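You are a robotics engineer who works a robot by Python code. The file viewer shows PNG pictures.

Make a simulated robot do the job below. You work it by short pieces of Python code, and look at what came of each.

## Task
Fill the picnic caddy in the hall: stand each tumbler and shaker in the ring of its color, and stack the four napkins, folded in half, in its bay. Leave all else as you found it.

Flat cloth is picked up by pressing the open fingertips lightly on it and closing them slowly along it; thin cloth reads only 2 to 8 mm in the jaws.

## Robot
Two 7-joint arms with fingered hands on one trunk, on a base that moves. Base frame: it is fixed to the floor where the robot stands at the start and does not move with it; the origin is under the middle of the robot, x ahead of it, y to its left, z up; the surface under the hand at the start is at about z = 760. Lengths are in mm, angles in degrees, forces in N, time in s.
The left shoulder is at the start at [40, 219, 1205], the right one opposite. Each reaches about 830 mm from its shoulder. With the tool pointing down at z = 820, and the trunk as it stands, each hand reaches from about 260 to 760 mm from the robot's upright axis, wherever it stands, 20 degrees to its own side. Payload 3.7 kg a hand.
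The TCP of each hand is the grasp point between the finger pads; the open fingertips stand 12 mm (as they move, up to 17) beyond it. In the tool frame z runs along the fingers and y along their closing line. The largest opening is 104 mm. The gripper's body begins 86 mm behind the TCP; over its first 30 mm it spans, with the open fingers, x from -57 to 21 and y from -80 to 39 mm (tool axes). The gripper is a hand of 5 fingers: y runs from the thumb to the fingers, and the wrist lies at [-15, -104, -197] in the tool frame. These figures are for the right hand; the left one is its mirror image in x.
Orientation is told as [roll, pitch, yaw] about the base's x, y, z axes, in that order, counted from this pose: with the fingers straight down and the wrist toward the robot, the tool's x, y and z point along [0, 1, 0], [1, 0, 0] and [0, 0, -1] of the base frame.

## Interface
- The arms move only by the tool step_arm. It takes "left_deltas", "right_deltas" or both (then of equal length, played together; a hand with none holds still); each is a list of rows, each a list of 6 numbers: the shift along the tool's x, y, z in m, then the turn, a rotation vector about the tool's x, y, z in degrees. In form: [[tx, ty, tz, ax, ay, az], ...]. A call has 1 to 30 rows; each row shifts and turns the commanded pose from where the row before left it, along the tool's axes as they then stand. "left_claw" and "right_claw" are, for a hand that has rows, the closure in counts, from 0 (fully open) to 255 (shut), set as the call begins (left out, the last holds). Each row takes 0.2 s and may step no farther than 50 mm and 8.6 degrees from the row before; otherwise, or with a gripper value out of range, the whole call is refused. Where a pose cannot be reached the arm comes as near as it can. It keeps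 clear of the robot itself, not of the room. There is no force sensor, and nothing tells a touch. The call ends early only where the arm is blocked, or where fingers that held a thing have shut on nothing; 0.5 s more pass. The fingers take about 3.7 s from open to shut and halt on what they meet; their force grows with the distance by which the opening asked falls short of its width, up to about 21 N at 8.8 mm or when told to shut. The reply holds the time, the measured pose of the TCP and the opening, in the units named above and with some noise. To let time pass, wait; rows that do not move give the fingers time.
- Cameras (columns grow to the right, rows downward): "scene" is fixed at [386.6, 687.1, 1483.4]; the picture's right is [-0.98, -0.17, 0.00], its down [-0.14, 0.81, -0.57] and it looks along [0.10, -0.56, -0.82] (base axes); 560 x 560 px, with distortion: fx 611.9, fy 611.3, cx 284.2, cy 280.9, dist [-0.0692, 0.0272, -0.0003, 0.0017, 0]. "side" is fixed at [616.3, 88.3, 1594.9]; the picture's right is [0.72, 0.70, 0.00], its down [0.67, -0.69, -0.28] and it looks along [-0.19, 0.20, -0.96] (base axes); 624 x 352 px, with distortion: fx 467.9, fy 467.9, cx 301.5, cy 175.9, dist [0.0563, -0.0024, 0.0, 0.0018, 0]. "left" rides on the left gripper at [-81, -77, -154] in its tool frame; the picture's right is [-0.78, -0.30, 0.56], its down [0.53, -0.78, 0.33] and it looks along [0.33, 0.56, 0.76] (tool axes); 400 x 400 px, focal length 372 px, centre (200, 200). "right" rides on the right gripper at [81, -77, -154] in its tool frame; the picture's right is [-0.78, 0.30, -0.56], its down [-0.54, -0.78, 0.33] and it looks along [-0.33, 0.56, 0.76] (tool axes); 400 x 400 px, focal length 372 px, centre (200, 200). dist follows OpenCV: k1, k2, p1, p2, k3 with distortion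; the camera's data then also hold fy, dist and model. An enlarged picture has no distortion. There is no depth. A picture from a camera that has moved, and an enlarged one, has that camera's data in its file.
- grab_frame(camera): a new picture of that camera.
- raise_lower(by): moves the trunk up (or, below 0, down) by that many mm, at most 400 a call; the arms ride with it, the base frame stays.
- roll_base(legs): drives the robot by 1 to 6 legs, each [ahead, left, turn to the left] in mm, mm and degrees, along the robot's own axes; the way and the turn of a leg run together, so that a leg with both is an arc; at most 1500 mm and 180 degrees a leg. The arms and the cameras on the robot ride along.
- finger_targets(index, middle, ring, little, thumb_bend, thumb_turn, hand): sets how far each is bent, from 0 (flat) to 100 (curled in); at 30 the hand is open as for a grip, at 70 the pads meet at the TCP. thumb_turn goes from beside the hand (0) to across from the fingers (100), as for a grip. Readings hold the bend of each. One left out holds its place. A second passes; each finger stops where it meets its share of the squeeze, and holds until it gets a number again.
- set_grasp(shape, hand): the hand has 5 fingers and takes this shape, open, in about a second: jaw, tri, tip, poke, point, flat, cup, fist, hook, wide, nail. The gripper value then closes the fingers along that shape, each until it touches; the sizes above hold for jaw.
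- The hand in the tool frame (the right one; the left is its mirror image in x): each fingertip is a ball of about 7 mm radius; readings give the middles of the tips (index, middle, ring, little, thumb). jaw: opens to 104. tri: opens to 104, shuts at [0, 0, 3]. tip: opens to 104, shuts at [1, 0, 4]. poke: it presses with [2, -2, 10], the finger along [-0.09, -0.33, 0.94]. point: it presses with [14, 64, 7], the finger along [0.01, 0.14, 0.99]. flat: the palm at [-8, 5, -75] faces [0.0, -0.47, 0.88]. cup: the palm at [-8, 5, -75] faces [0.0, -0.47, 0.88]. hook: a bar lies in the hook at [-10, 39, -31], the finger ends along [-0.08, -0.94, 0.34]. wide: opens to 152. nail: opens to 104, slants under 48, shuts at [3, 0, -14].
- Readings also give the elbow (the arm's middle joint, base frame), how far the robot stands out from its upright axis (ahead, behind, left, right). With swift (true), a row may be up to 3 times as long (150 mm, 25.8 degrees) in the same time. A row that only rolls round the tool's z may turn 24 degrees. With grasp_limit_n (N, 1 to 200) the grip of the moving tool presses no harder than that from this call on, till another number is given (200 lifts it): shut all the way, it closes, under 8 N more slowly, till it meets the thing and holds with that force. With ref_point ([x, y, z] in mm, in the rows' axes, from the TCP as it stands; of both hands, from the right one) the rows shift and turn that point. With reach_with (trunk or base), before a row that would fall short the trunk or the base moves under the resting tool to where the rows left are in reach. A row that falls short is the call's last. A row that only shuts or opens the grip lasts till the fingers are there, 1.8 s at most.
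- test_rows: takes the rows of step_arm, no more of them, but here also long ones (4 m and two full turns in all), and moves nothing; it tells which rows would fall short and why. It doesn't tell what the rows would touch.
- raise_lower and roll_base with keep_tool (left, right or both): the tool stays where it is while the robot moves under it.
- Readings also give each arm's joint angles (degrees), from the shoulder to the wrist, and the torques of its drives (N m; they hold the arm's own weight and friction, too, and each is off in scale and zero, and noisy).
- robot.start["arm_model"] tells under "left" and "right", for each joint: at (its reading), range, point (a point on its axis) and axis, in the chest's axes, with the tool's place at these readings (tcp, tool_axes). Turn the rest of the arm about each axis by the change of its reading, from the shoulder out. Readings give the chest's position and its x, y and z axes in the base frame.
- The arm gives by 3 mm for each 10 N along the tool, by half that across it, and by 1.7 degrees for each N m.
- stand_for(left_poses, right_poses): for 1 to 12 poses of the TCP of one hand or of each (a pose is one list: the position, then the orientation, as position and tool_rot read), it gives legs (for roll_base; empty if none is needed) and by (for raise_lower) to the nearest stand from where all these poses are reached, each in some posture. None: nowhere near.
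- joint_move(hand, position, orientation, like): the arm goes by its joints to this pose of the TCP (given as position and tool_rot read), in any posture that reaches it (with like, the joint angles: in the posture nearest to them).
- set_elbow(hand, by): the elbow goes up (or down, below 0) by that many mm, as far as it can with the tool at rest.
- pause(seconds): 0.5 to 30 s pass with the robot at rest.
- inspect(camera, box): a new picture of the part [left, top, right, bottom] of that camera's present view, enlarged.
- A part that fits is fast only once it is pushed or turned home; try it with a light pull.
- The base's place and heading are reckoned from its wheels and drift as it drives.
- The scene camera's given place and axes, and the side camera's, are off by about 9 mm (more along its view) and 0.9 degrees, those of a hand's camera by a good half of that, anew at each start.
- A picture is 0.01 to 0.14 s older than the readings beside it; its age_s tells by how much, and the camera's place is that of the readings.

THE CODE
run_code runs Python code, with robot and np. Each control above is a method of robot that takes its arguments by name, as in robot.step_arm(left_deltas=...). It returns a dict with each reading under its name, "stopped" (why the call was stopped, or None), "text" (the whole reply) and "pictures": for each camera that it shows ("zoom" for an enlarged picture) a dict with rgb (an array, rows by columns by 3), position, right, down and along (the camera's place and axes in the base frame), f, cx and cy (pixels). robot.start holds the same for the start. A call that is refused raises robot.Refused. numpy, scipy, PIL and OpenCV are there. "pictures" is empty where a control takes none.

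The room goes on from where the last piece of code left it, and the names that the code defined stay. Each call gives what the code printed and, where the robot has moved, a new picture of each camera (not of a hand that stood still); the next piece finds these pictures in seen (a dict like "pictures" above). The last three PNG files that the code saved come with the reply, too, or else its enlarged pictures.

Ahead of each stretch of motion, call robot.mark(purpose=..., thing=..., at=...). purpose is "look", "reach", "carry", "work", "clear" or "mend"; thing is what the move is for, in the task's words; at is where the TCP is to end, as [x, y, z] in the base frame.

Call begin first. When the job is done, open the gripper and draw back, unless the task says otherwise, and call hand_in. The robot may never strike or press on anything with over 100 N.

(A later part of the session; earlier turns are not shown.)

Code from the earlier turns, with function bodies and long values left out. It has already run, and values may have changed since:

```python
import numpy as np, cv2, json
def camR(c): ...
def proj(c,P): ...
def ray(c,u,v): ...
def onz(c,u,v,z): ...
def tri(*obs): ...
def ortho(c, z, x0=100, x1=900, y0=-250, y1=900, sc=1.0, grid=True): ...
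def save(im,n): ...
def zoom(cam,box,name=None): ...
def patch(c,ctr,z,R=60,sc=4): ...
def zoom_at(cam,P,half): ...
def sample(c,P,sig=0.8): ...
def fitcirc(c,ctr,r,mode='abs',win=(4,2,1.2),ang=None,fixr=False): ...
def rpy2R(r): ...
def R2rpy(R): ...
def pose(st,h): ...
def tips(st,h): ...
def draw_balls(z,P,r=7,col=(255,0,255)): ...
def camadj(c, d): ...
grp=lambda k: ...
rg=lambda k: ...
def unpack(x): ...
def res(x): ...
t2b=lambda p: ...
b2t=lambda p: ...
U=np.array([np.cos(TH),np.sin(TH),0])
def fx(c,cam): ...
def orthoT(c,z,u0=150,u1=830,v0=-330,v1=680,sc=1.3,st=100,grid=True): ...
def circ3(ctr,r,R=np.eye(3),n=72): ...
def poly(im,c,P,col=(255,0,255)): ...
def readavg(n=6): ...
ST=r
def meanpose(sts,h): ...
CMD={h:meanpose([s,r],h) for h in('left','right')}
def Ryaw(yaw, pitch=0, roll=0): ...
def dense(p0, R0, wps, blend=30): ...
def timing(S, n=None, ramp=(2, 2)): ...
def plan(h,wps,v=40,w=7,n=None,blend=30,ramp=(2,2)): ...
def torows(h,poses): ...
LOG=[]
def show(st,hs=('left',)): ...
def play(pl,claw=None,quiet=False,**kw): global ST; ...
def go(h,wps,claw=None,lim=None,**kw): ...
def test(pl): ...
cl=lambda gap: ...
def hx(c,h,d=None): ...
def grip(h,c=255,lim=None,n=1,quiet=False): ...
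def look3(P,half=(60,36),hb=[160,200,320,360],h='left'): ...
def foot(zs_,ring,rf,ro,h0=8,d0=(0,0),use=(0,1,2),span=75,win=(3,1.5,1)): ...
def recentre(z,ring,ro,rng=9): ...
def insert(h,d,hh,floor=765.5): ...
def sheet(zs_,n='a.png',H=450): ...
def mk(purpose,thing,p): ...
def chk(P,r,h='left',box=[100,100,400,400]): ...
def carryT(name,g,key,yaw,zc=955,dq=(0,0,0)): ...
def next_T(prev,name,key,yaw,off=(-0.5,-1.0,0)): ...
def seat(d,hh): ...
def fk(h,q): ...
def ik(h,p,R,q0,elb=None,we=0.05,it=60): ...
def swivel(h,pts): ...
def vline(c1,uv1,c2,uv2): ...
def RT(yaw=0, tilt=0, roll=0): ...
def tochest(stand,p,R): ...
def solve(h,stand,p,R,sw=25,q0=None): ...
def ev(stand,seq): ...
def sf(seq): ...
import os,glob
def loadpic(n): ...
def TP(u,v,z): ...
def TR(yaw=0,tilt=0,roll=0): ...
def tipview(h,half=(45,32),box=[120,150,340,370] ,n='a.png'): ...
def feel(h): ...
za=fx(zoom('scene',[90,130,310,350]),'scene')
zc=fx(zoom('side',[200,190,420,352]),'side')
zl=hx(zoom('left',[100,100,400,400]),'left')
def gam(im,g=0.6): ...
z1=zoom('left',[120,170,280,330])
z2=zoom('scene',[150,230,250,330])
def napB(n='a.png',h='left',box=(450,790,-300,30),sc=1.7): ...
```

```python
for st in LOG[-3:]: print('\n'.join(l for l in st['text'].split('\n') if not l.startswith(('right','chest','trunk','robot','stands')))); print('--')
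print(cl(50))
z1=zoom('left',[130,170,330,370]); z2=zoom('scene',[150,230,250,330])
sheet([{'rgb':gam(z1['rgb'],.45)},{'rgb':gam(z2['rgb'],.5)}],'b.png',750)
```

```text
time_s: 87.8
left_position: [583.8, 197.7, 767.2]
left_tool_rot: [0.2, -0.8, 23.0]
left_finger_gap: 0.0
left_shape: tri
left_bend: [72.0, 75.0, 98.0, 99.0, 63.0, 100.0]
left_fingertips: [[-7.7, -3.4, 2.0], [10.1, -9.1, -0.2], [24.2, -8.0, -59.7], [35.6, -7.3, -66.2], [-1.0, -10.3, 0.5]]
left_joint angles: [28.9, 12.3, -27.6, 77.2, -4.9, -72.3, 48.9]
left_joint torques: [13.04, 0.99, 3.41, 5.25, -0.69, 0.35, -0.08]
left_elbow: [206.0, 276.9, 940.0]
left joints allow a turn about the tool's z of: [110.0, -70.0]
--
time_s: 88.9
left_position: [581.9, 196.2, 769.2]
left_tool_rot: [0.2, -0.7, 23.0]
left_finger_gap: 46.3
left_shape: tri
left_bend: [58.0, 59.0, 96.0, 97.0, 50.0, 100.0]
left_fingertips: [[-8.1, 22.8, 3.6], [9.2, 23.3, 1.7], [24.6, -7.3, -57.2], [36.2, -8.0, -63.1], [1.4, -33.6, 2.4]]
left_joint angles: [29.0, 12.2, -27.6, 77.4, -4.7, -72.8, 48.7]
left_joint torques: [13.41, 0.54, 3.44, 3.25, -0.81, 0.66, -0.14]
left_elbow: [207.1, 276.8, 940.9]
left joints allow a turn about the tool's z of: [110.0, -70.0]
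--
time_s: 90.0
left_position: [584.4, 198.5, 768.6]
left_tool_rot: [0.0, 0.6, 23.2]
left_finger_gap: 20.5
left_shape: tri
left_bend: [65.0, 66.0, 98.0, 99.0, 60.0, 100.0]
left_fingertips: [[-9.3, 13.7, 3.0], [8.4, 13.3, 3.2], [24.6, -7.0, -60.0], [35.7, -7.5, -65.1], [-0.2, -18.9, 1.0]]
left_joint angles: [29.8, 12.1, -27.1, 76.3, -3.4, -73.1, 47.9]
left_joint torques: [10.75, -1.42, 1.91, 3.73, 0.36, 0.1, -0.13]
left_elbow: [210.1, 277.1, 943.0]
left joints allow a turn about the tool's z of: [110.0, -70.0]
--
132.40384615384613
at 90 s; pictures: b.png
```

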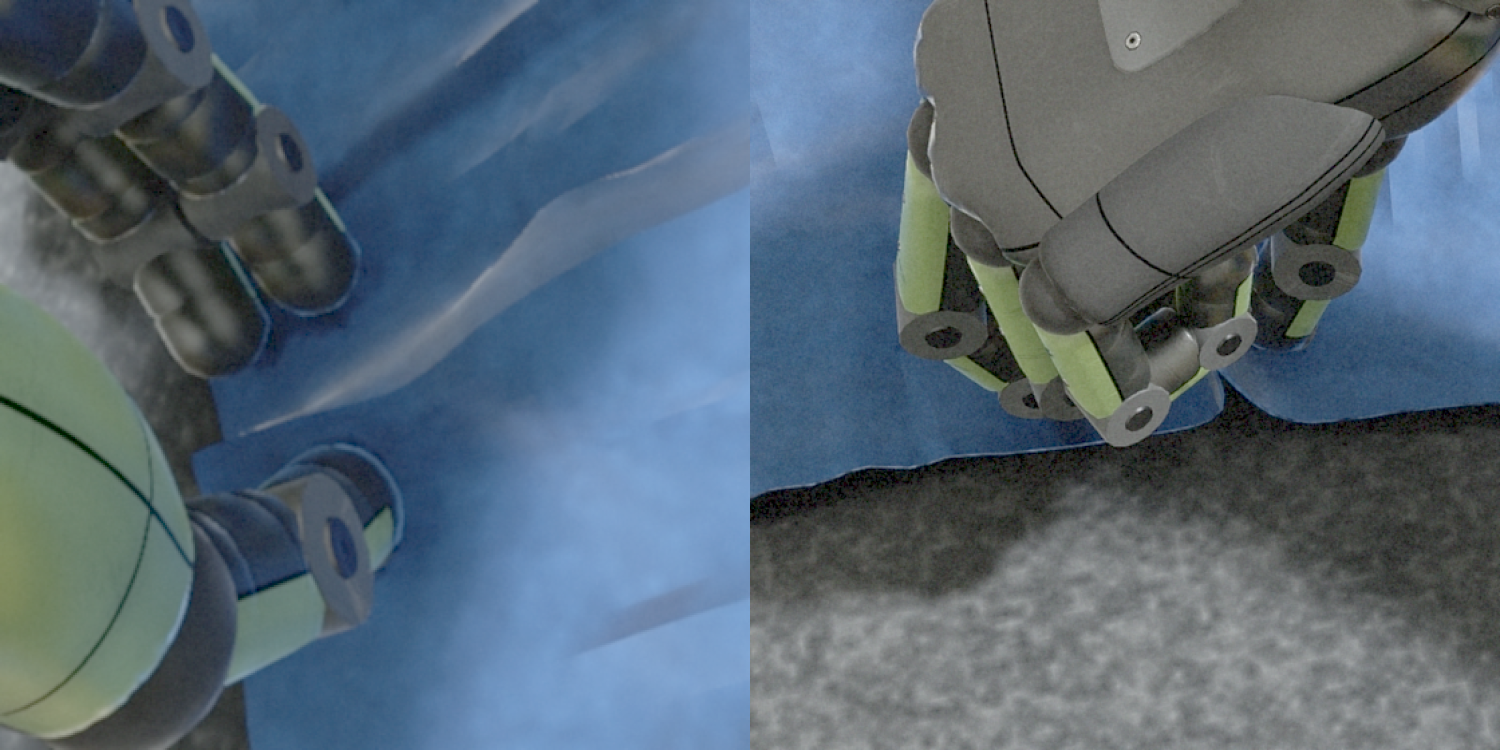

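```python
ST=robot.pause(seconds=0.6); feel('left'); print(ST['left_bend'])
za=fx(zoom('scene',[110,225,305,320]),'scene'); zc=fx(zoom('side',[250,195,420,300]),'side')
save(np.hstack([gam(orthoT(z,761,480,760,-110,20,3.2,25),.6) for z in (za,zc,hx(zoom('left',[100,100,400,400]),'left'))]),'a.png')
```

```text
left cmd z 765.3 ez 3.7 [10.06, -0.34, 2.21, 2.74, 0.44, 0.02, -0.22] [[-8.0, 13.2, 3.8], [7.8, 12.2, 3.0], [0.7, -19.2, 2.3]] [-0.1, 0.5, 23.1] 17.1
[65.0, 67.0, 96.0, 97.0, 61.0, 100.0]
at 91 s; pictures: scene, left, side, a.png
```

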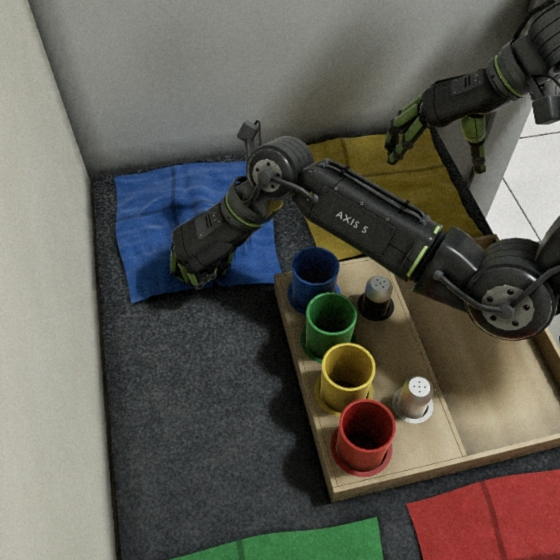

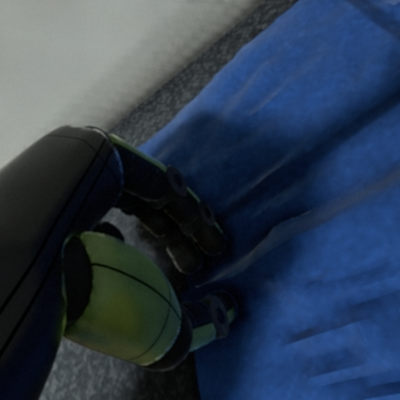

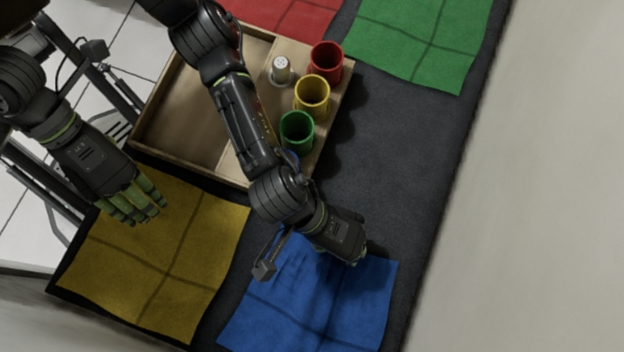

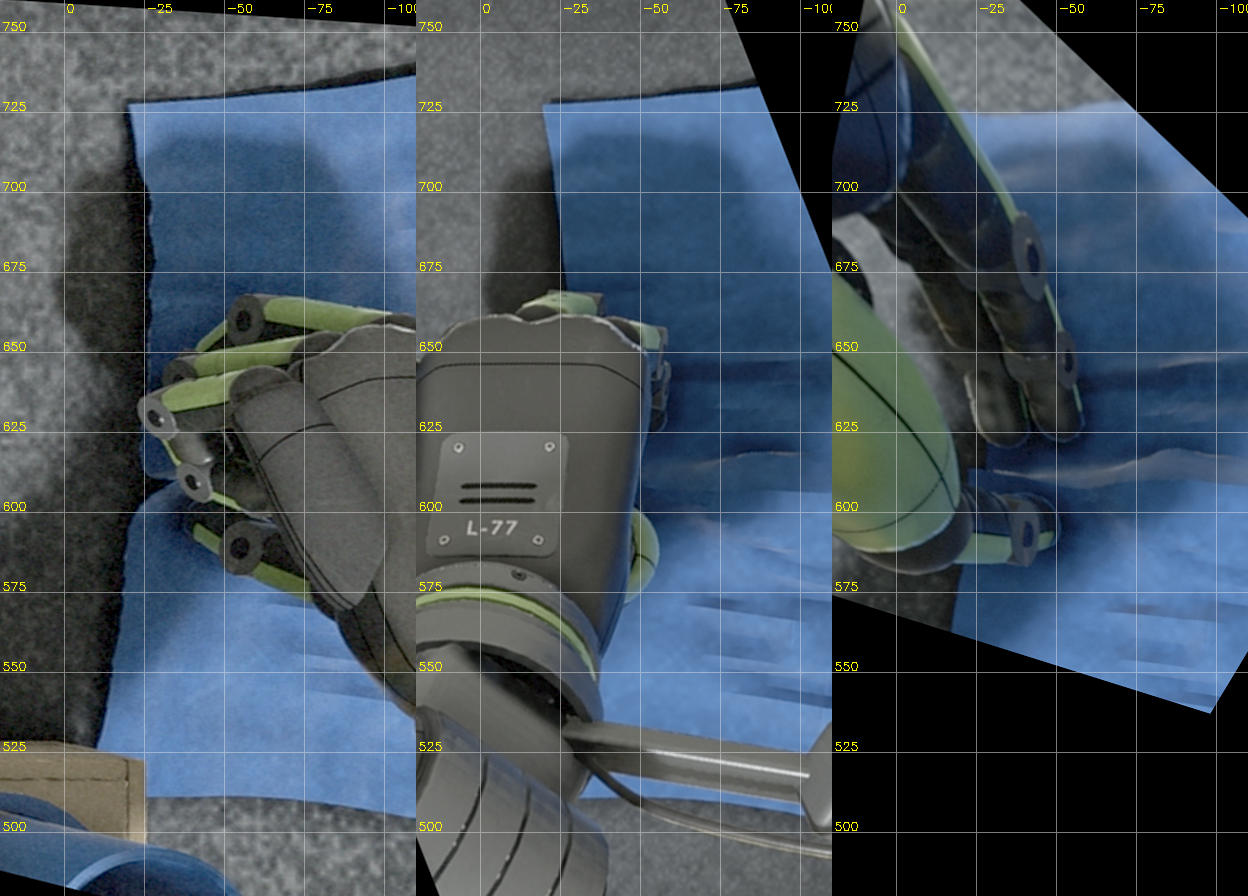

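```python
mk('mend','blue napkin',TP(619.5,-43,768))
go('left',[(TP(615,-45,773),None)],v=5,ramp=(0,0),claw=cl(19)); feel('left')
go('left',[(TP(619.5,-43,773),TR(0,-0.6))],v=2,n=3,ramp=(0,0),claw=cl(31)); feel('left')
go('left',[(TP(619.5,-43,765.5),None)],v=3,ramp=(0,0),claw=cl(31)); feel('left')
def napB2():
    za=fx(zoom('scene',[110,225,305,320]),'scene'); zc=fx(zoom('side',[250,195,420,300]),'side')
    save(np.hstack([gam(orthoT(z,761,480,760,-110,20,3.2,25),.6) for z in (za,zc,hx(zoom('left',[100,100,400,400]),'left'))]),'a.png')
napB2()
```

```text
t=91.5 left T[614.5 -45.1 772.8] rot[0.0, 0.8, 23.0] err[-0.5 -0.1 -0.2] [ 0. -0. -0.] gap 20.0 elbT[303. 174. 943.] stop=None
left cmd z 773.0 ez -0.2 [14.92, -0.05, 3.57, 5.22, -0.5, 0.42, -0.16] [[-8.3, 15.7, 4.4], [8.4, 16.9, 3.1], [-1.5, -17.0, 3.1]] [0.0, 0.8, 23.0] 20.0
t=92.5 left T[619.3 -43.4 773.9] rot[0.0, 0.9, 23.0] err[-0.2 -0.4  0.9] [-0.1  0.3 -0. ] gap 31.5 elbT[305. 174. 945.] stop=None
left cmd z 773.0 ez 0.9 [14.65, 0.77, 3.58, 5.64, -0.57, 0.43, -0.14] [[-8.1, 21.7, 4.2], [8.1, 22.6, 3.7], [-0.7, -22.5, 3.6]] [0.0, 0.9, 23.0] 31.5
t=93.4 left T[620.3 -43.6 769.1] rot[-0.1, 0.5, 23.1] err[ 0.8 -0.6  3.6] [-0.1 -0.1  0.1] gap 31.8 elbT[305. 173. 945.] stop=None
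left cmd z 765.5 ez 3.6 [12.01, -0.62, 2.45, 3.33, -0.1, 0.31, -0.07] [[-8.1, 21.7, 4.2], [8.3, 22.6, 3.1], [0.0, -24.3, 2.2]] [-0.1, 0.5, 23.1] 31.8
at 93 s; pictures: scene, left, side, a.png
```

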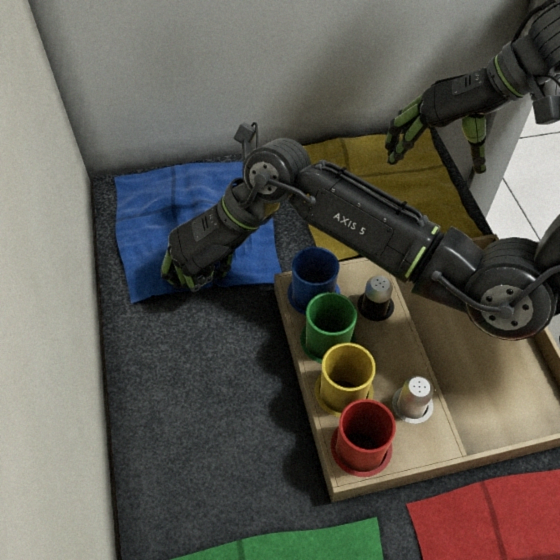

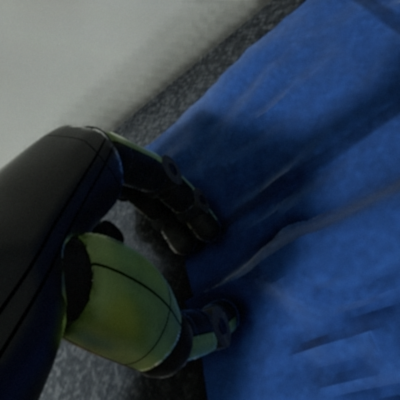

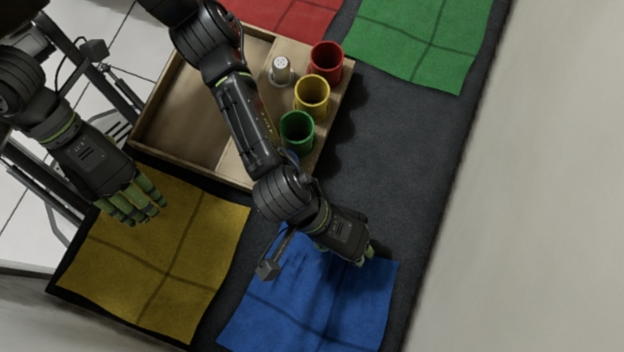

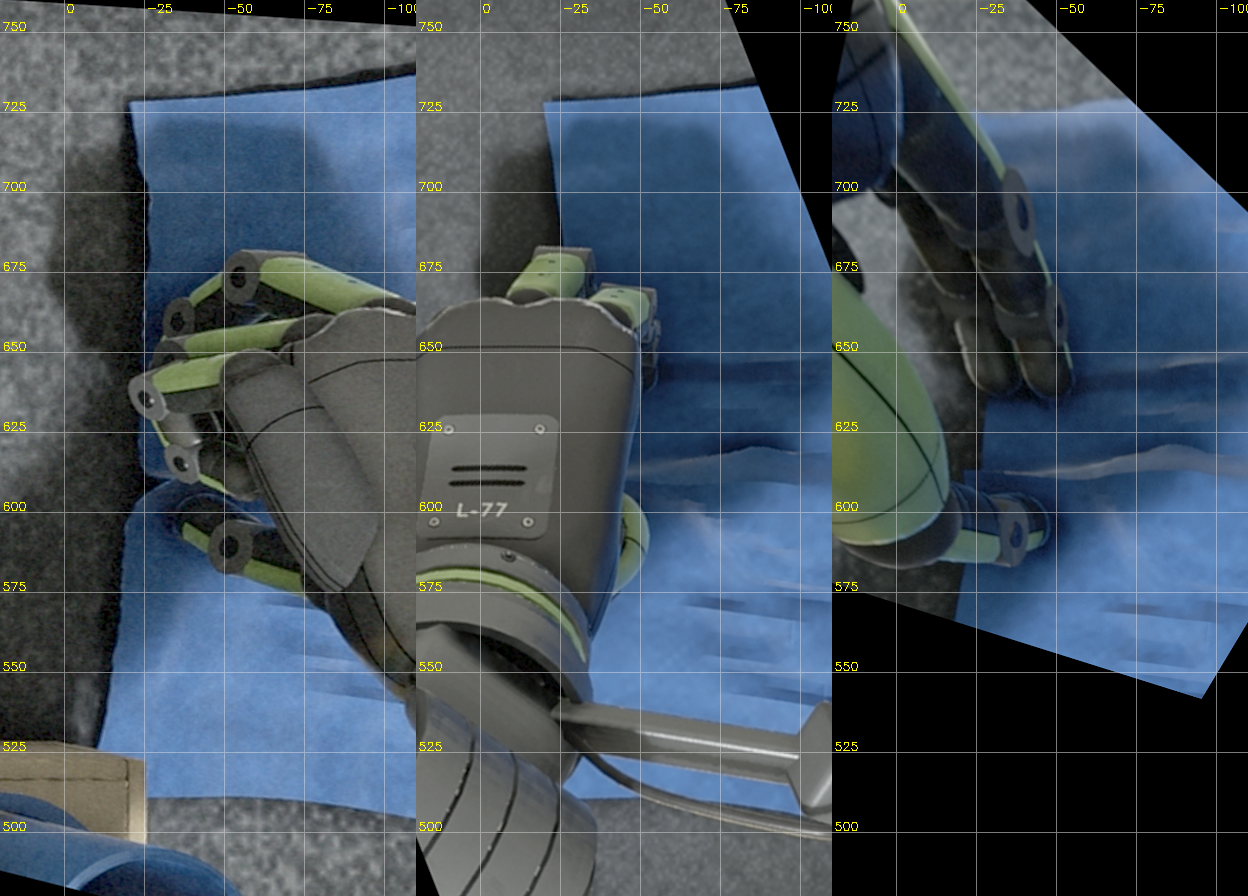

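```python
mk('work','blue napkin',TP(619.5,-43,768))
st=grip('left',255); feel('left'); print(ST['left_bend'])
napB2()
z1=zoom('left',[130,170,330,370]); z2=zoom('scene',[150,230,250,330])
sheet([{'rgb':gam(z1['rgb'],.45)},{'rgb':gam(z2['rgb'],.5)}],'b.png',750)
```

```text
t=95.7 left T[619.1 -43.7 768.5] rot[-0.1, 0.7, 23.0] err[-0.4 -0.7  3. ] [-0.1  0.1  0. ] gap 0.0 elbT[304. 173. 944.] stop=None
left cmd z 765.5 ez 3.0 [11.98, 0.52, 2.96, 3.64, -0.41, 0.42, -0.11] [[-7.8, 10.8, 4.4], [9.5, -7.5, -1.3], [-1.3, 4.7, -1.0]] [-0.1, 0.7, 23.0] 0.0
[69.0, 75.0, 98.0, 99.0, 72.0, 100.0]
at 96 s; pictures: scene, left, side, a.png, b.png
```

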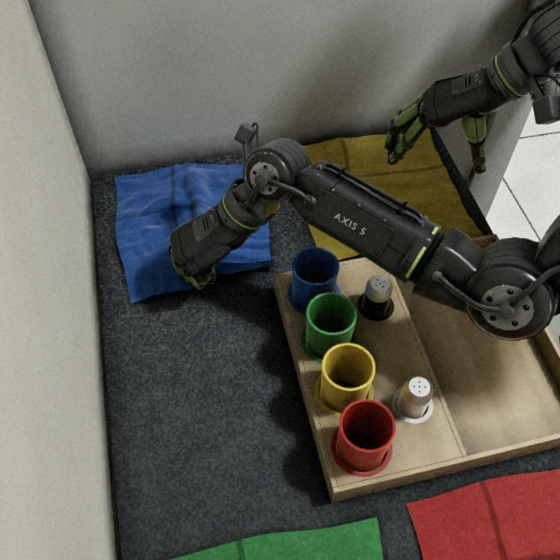

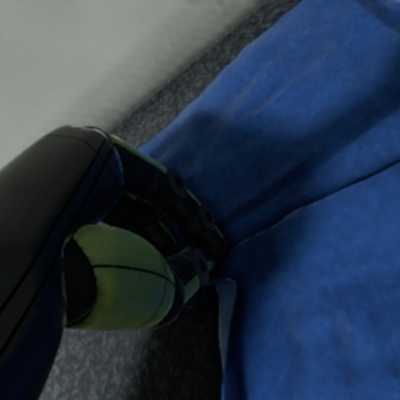

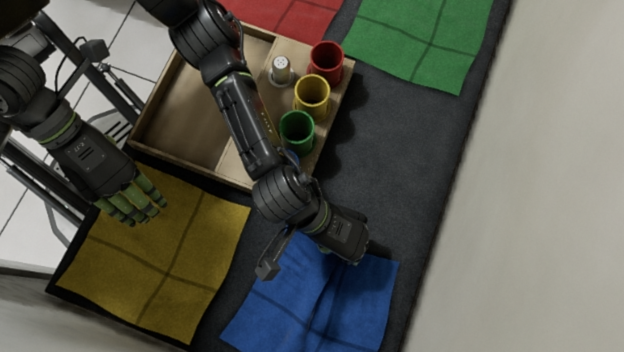

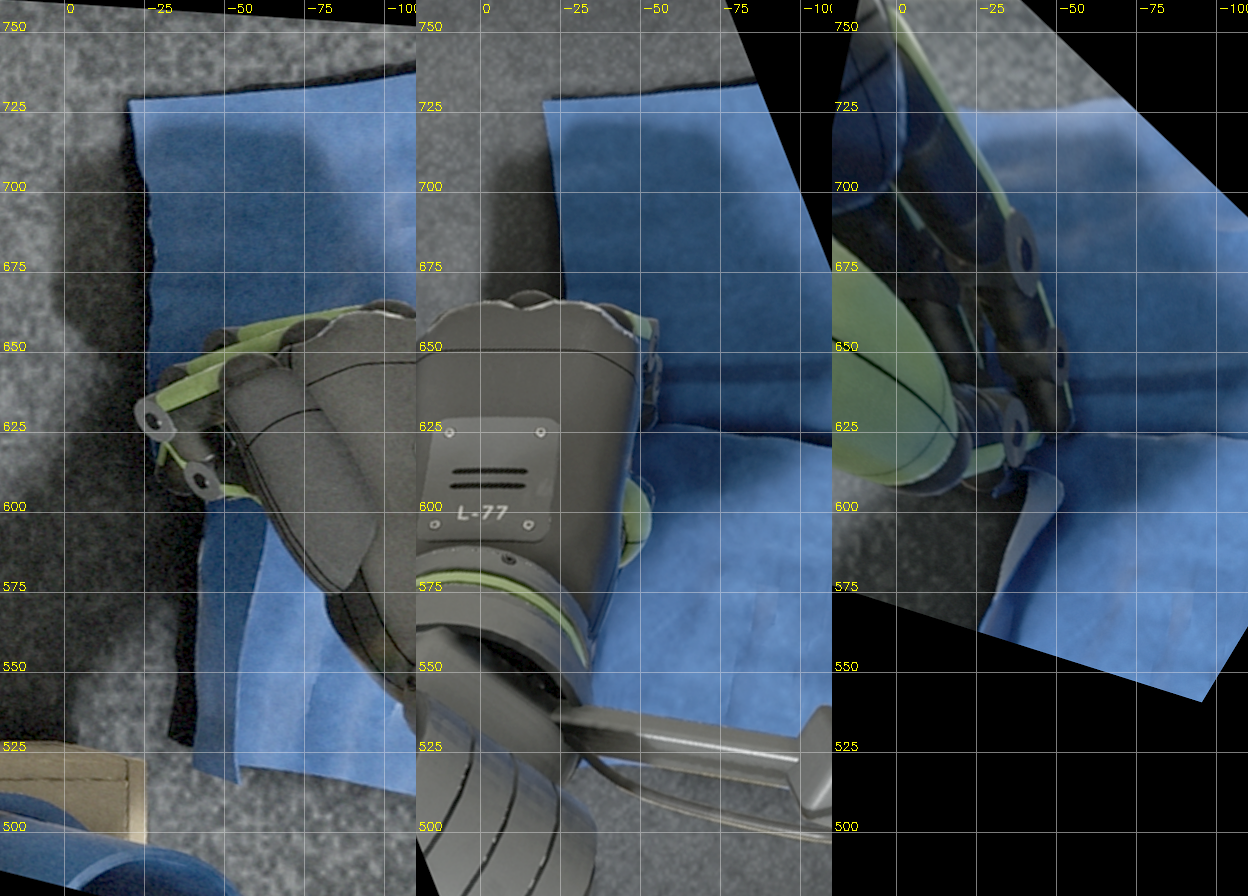

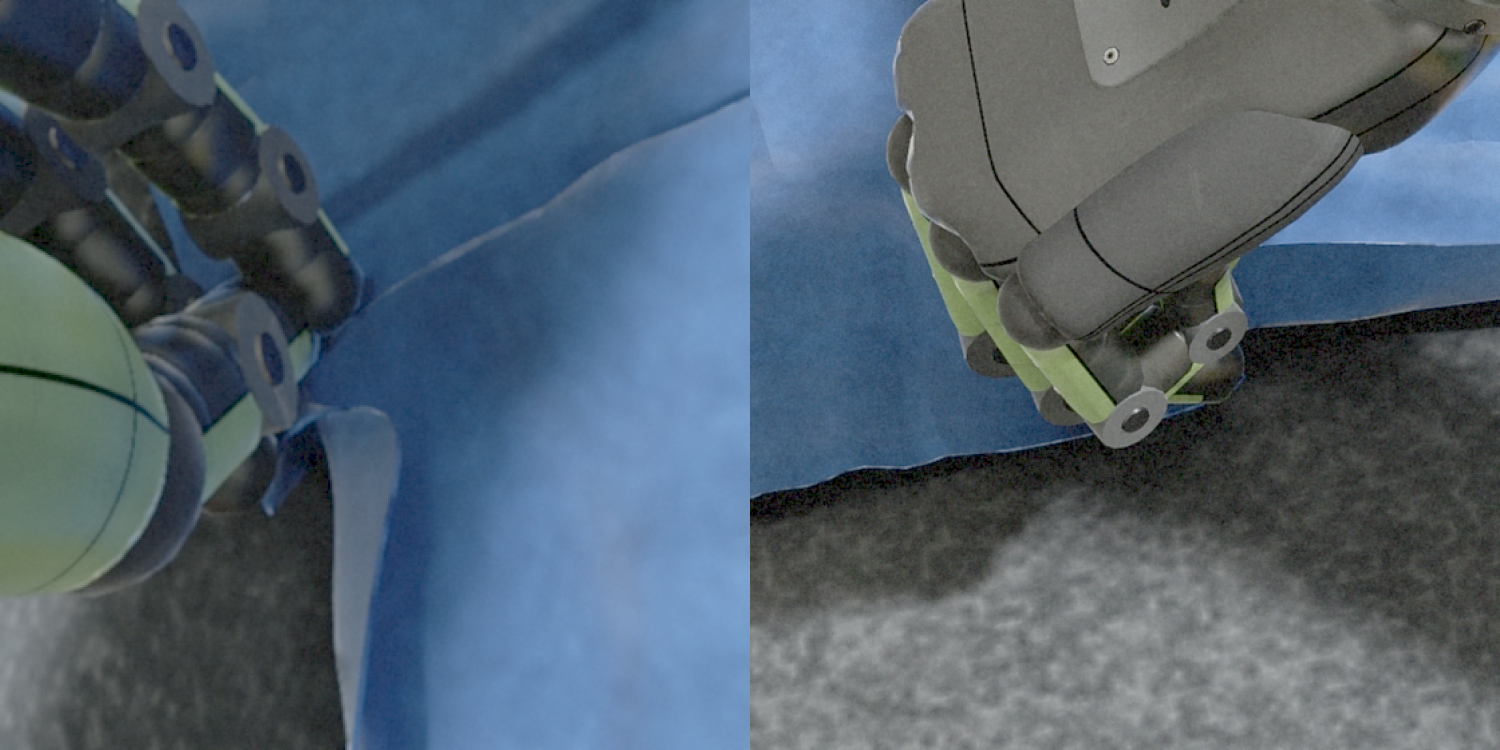

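```python
mk('work','blue napkin',TP(620,-33,800))
go('left',[(TP(619.5,-43,778),None,6),(TP(620,-33,800),None)],v=8,claw=255); feel('left')
napB('a.png')
z1=zoom('left',[130,170,360,400]); z2=zoom('scene',[120,200,290,330])
sheet([{'rgb':gam(z1['rgb'],.45)},{'rgb':gam(z2['rgb'],.5)}],'b.png',750)
```

```text
t=98.1 left T[619.5 -32.8 800.7] rot[0.0, 0.8, 23.0] err[-0.5  0.2  0.7] [-0.1  0.2 -0. ] gap 2.8 elbT[309. 182. 947.] stop=None
left cmd z 800.0 ez 0.7 [14.47, 0.82, 3.68, 5.14, -0.6, 0.49, -0.06] [[-9.3, 14.0, 4.2], [10.1, -3.2, 1.1], [-1.3, 1.9, -0.5]] [0.0, 0.8, 23.0] 2.8
at 98 s; pictures: scene, left, side, a.png, b.png
```

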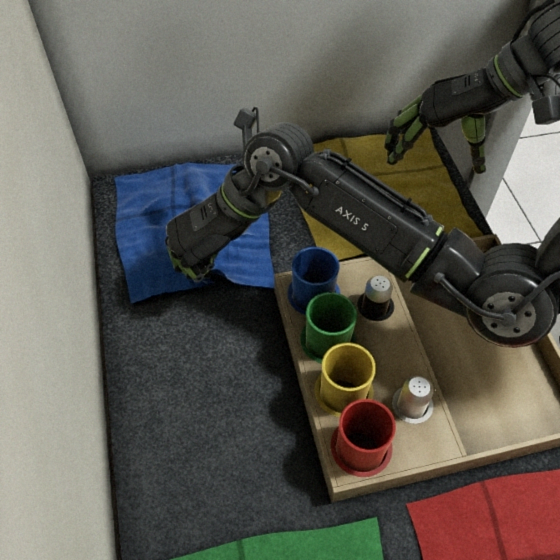

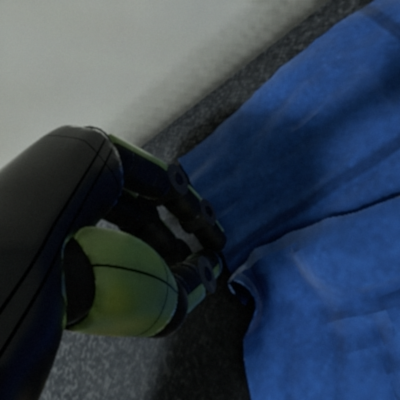

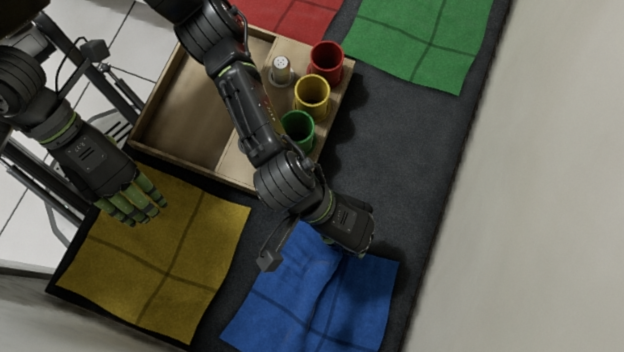

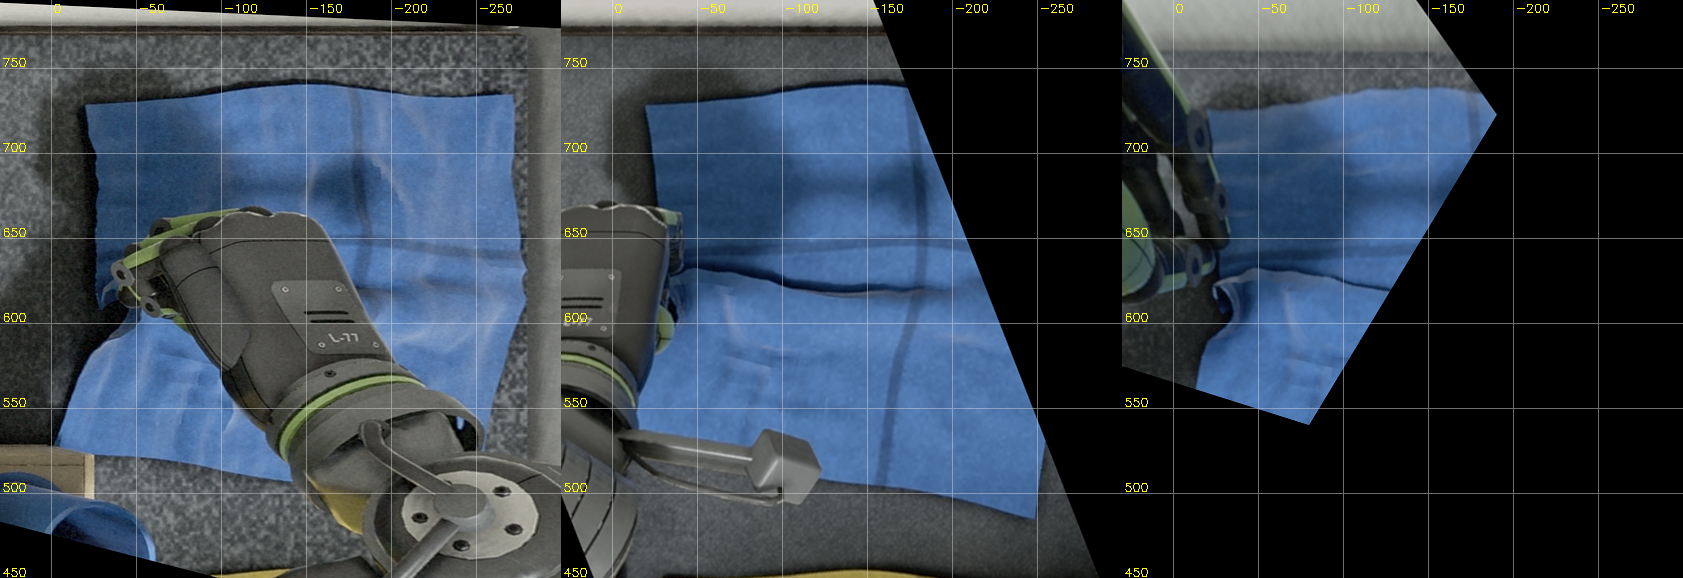

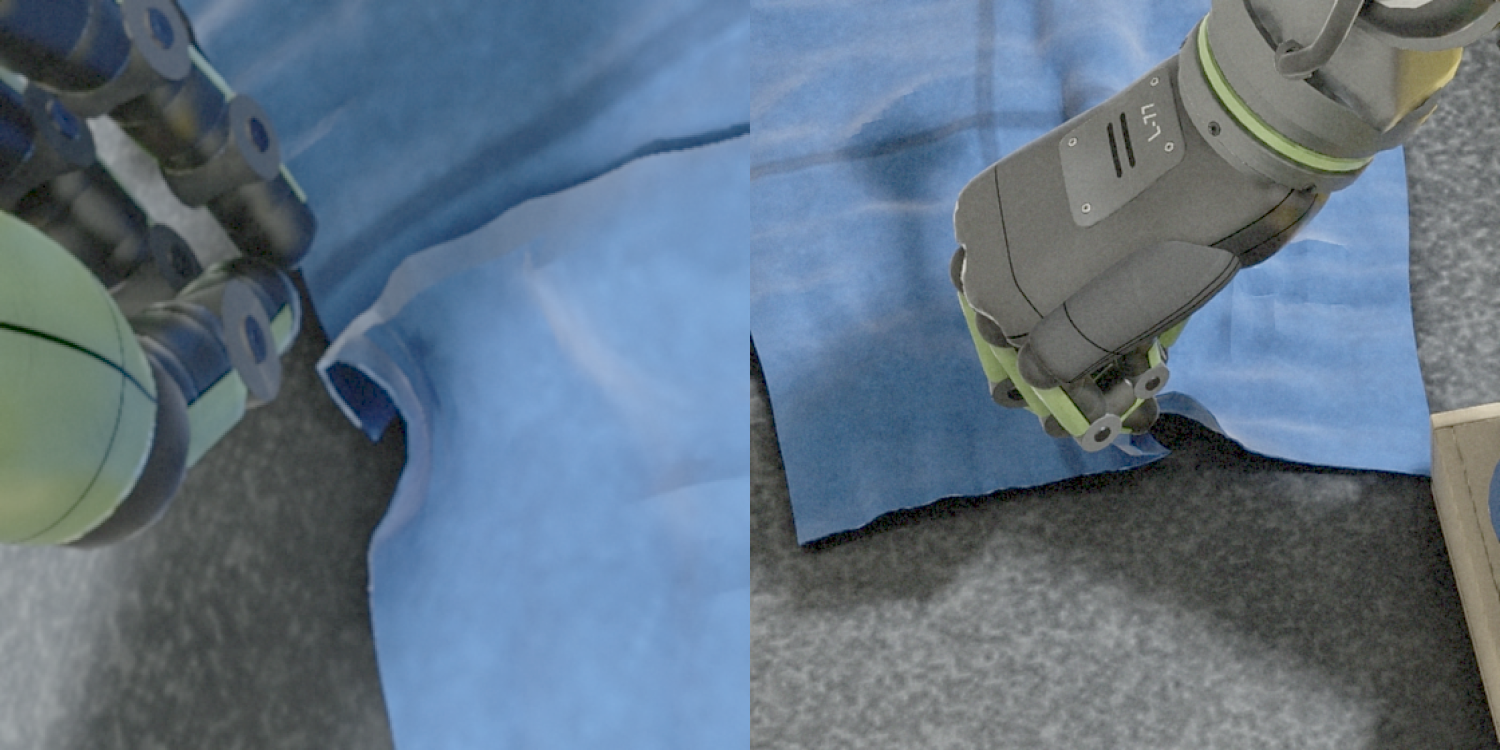

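```python
z1=hx(zoom('left',[205,250,295,340]),'left'); z2=fx(zoom('scene',[165,235,258,328]),'scene'); z3=fx(zoom('side',[280,235,384,294]),'side')
sheet([{'rgb':gam(z1['rgb'],.45)},{'rgb':gam(z2['rgb'],.5)}],'a.png',840)
sheet([{'rgb':gam(z3['rgb'],.5)}],'b.png',700)
z4=fx(zoom('scene',[105,150,205,250]),'scene'); z5=fx(zoom('scene',[180,150,280,250]),'scene')
sheet([{'rgb':gam(z4['rgb'],.8)},{'rgb':gam(z5['rgb'],.8)}],'c.png',840)
```

```text
at 98 s; pictures: a.png, b.png, c.png
```

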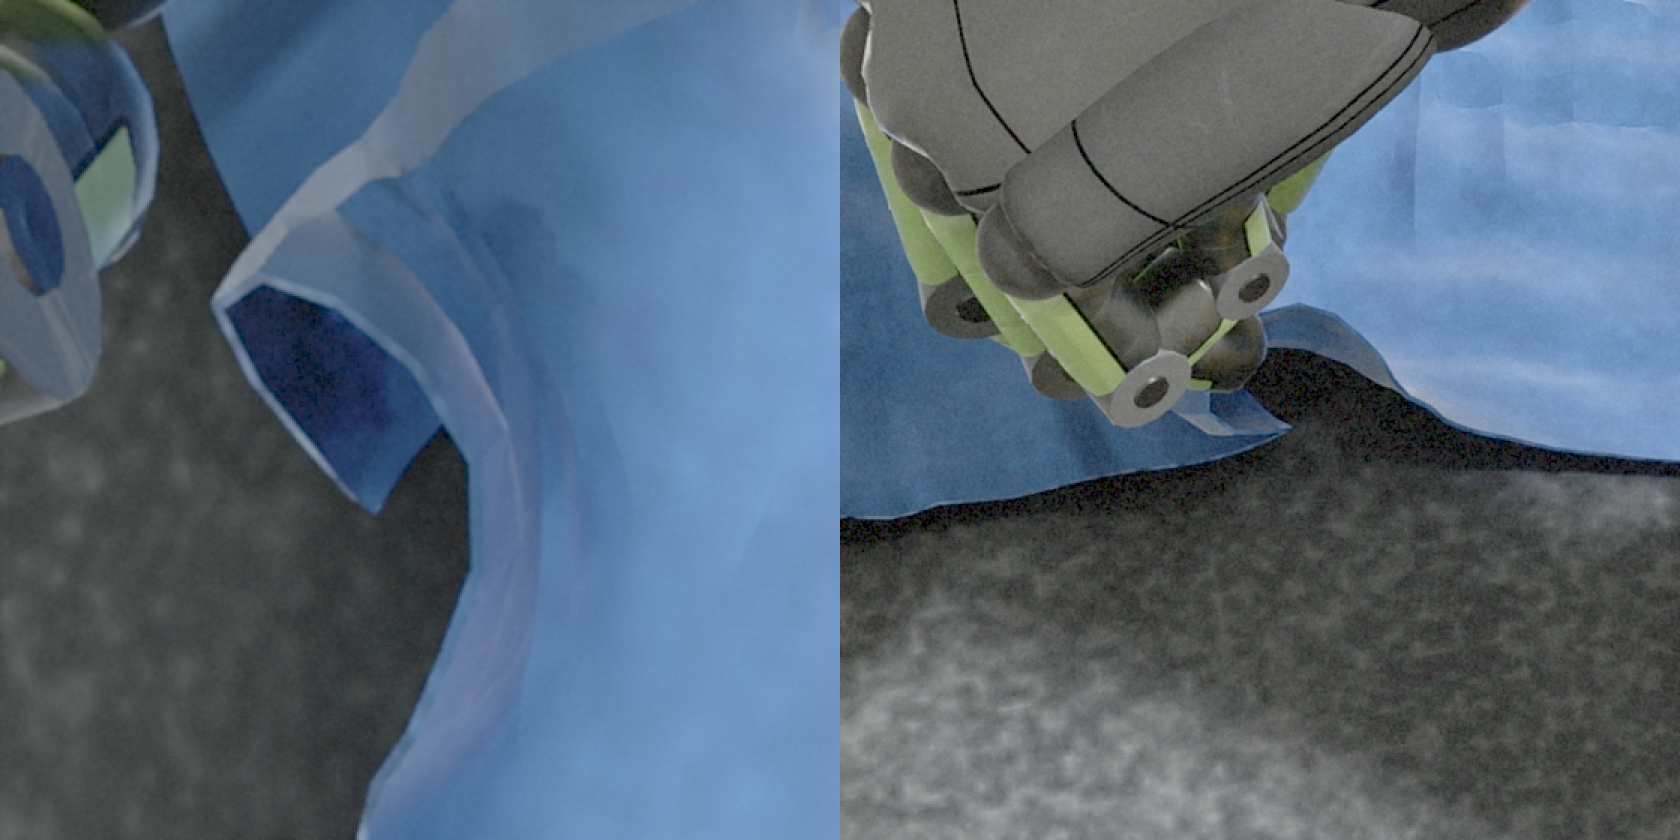

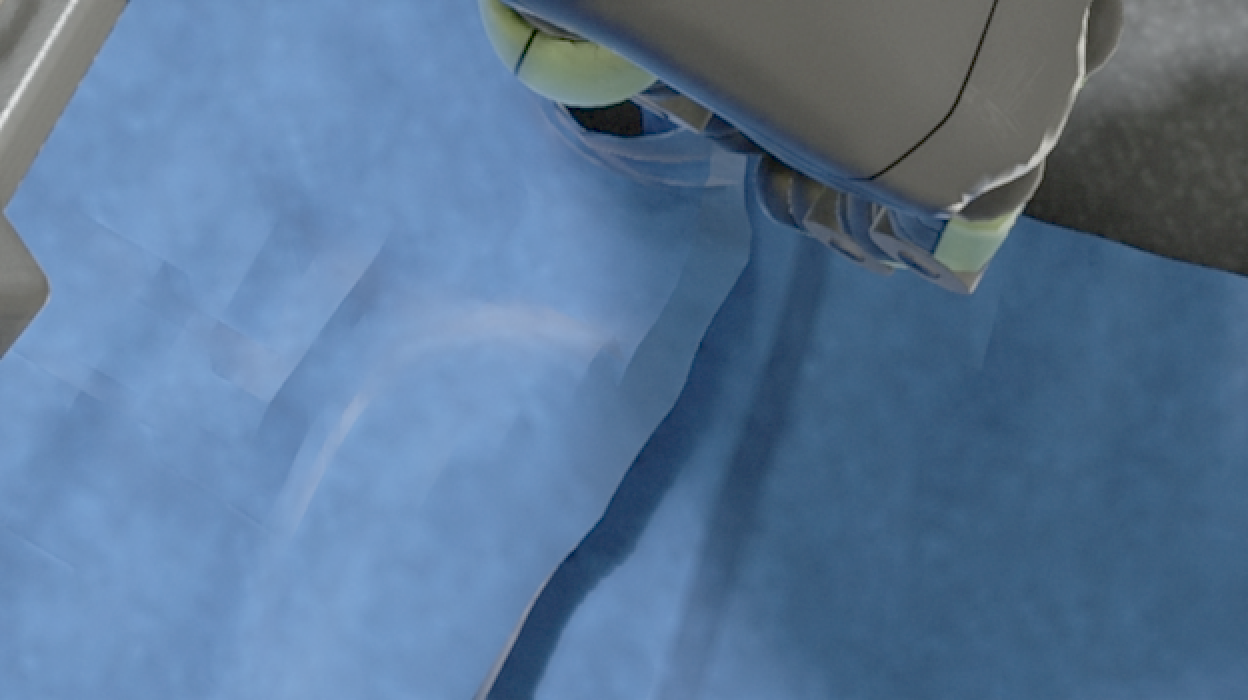

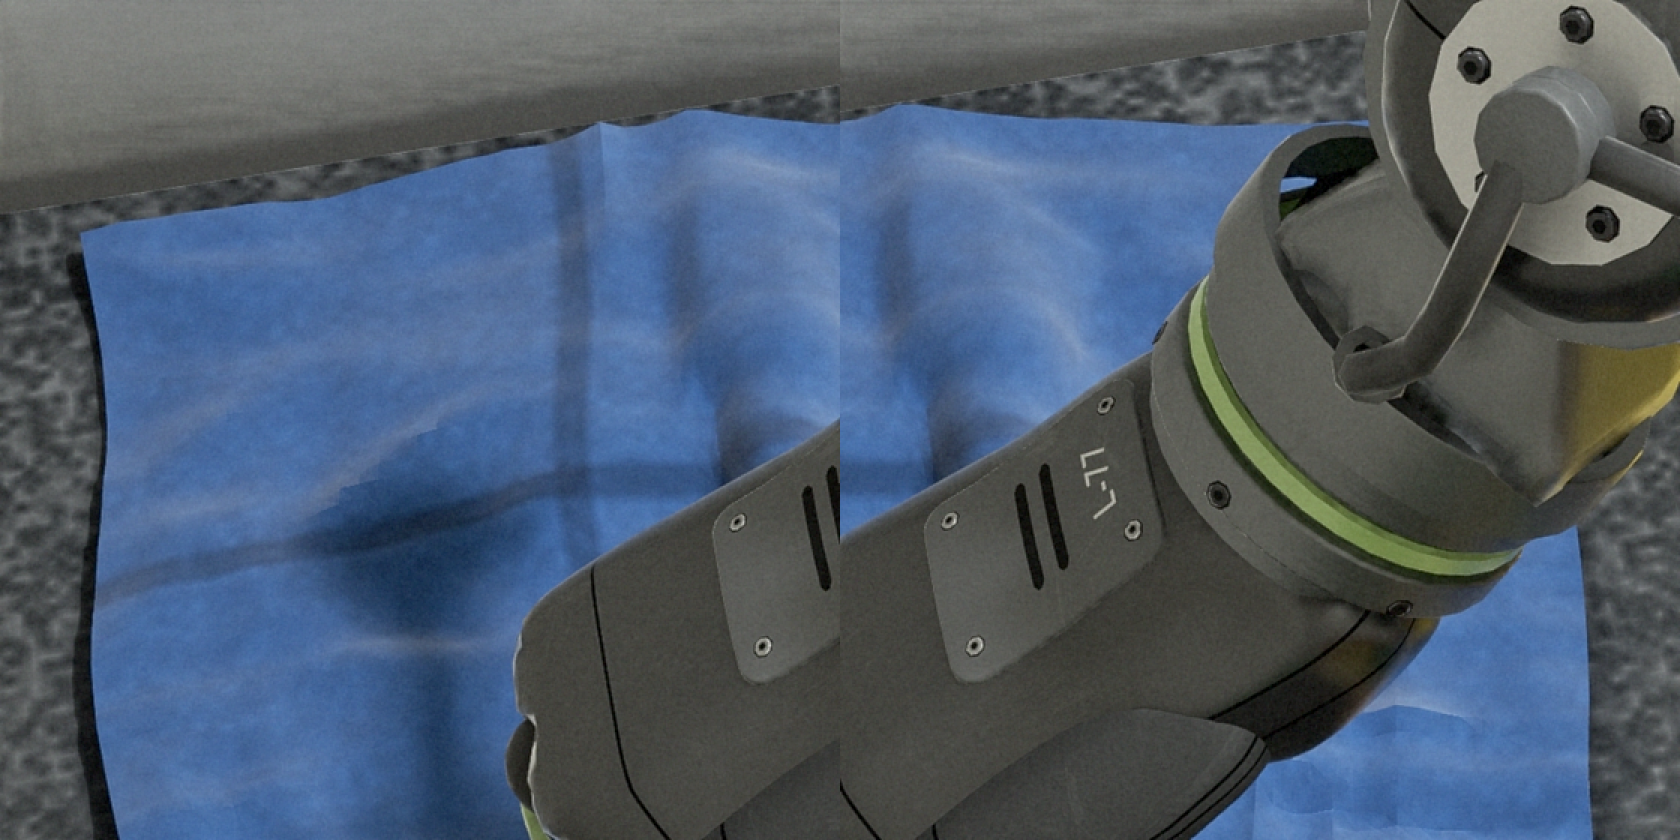

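```python
mk('mend','blue napkin',TP(655,-52,769))
ST=robot.set_grasp(shape='tip',hand='left'); print(ST['left_fingertips'])
go('left',[(TP(655,-52,790),TR(0,-5))],v=5,ramp=(1,1),n=11,claw=cl(44),lim=6); feel('left')
go('left',[(TP(655,-52,774),None)],v=6,ramp=(1,1),claw=cl(44)); feel('left')
def low(h,st=None):
    T=tips(st or ST,h); return 'bottoms idx %.1f thumb %.1f'%(T[0][2]-7,T[4][2]-7)
print(low('left'))
```

```text
[[-2.2, 54.6, 4.1], [10.1, -5.5, -43.6], [25.2, -5.7, -58.6], [35.8, -8.2, -64.5], [0.9, -56.8, 2.0]]
t=102.1 left T[654.9 -52.8 790.2] rot[-0.2, 4.7, 23.0] err[-0.1 -0.8  0.2] [-0.1 -0.4  0. ] gap 43.7 elbT[337. 146. 974.] stop=None
left cmd z 790.0 ez 0.2 [15.87, 0.07, 2.85, 5.52, -0.57, 0.61, -0.06] [[-0.2, 29.0, 3.3], [9.3, -3.9, -47.0], [-0.1, -29.4, 3.3]] [-0.2, 4.7, 23.0] 43.7
t=103.3 left T[654.7 -52.7 774.2] rot[-0.1, 4.8, 23.0] err[-0.3 -0.7  0.2] [-0.  -0.2  0. ] gap 43.7 elbT[335. 143. 972.] stop=None
left cmd z 774.0 ez 0.2 [16.46, -0.43, 2.81, 5.31, -0.55, 0.53, -0.06] [[-0.2, 29.0, 3.3], [9.3, -3.9, -47.0], [-0.1, -29.4, 3.3]] [-0.1, 4.8, 23.0] 43.7
bottoms idx 761.5 thumb 766.4
at 103 s; pictures: scene, left, side
```

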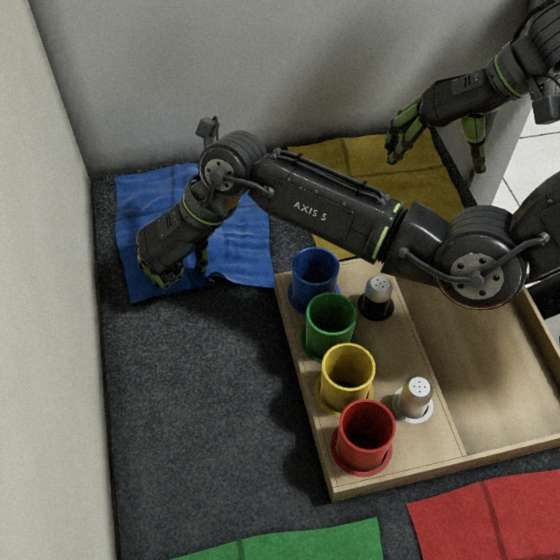

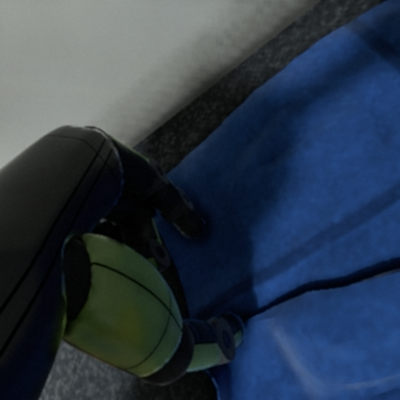

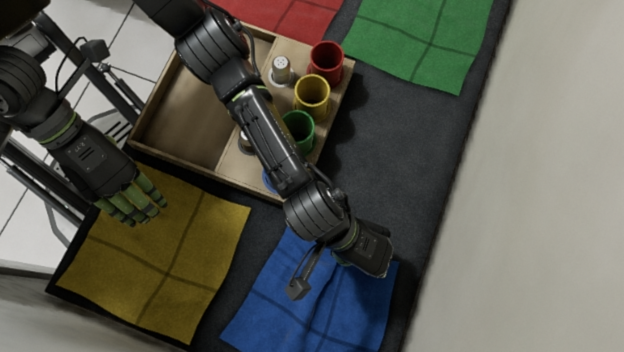

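```python
def touch(h,z0,zmin,thr=1.6,step=1.3,claw=None):
    z=z0
    while z>=zmin:
        p=CMD[h][0].copy(); p[2]=z
        play({h:plan(h,[(p,None)],v=3,ramp=(0,0))},{h:claw} if claw is not None else None,quiet=True)
        e=ST[h+'_position'][2]-z; print('z %.1f ez %.1f'%(z,e),low(h),ST[h+'_joint torques'],ST[h+'_finger_gap'])
        if e>thr: break
        z-=step
touch('left',771.5,766,claw=cl(44))
napB2(); os.rename('a.png','b.png')
p=CMD['left'][0]; go('left',[(p+15*U,None)],v=4,ramp=(1,1),claw=cl(44)); feel('left'); print(low('left'))
napB2()
```

```text
z 771.5 ez 1.1 bottoms idx 759.9 thumb 764.7 [16.2, -0.45, 2.85, 5.03, -0.56, 0.59, -0.06] 43.7
z 770.2 ez 1.6 bottoms idx 759.2 thumb 763.9 [15.39, -1.0, 2.39, 4.46, -0.32, 0.52, -0.04] 43.7
z 768.9 ez 2.8 bottoms idx 758.5 thumb 763.8 [14.23, -1.23, 2.57, 3.83, 0.13, 0.27, -0.16] 43.6
t=106.4 left T[669.6 -53.9 771.3] rot[-0.2, 4.8, 22.9] err[-0.4 -1.9  2.4] [-0.1 -0.3 -0.1] gap 43.4 elbT[344. 135. 983.] stop=None
left cmd z 768.9 ez 2.4 [15.25, 0.78, 2.84, 3.75, -0.69, 0.63, -0.09] [[0.5, 28.0, 3.9], [9.3, -3.9, -47.0], [-0.1, -29.4, 3.3]] [-0.2, 4.8, 22.9] 43.4
bottoms idx 758.1 thumb 763.5
at 106 s; pictures: scene, left, side, b.png, a.png
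```

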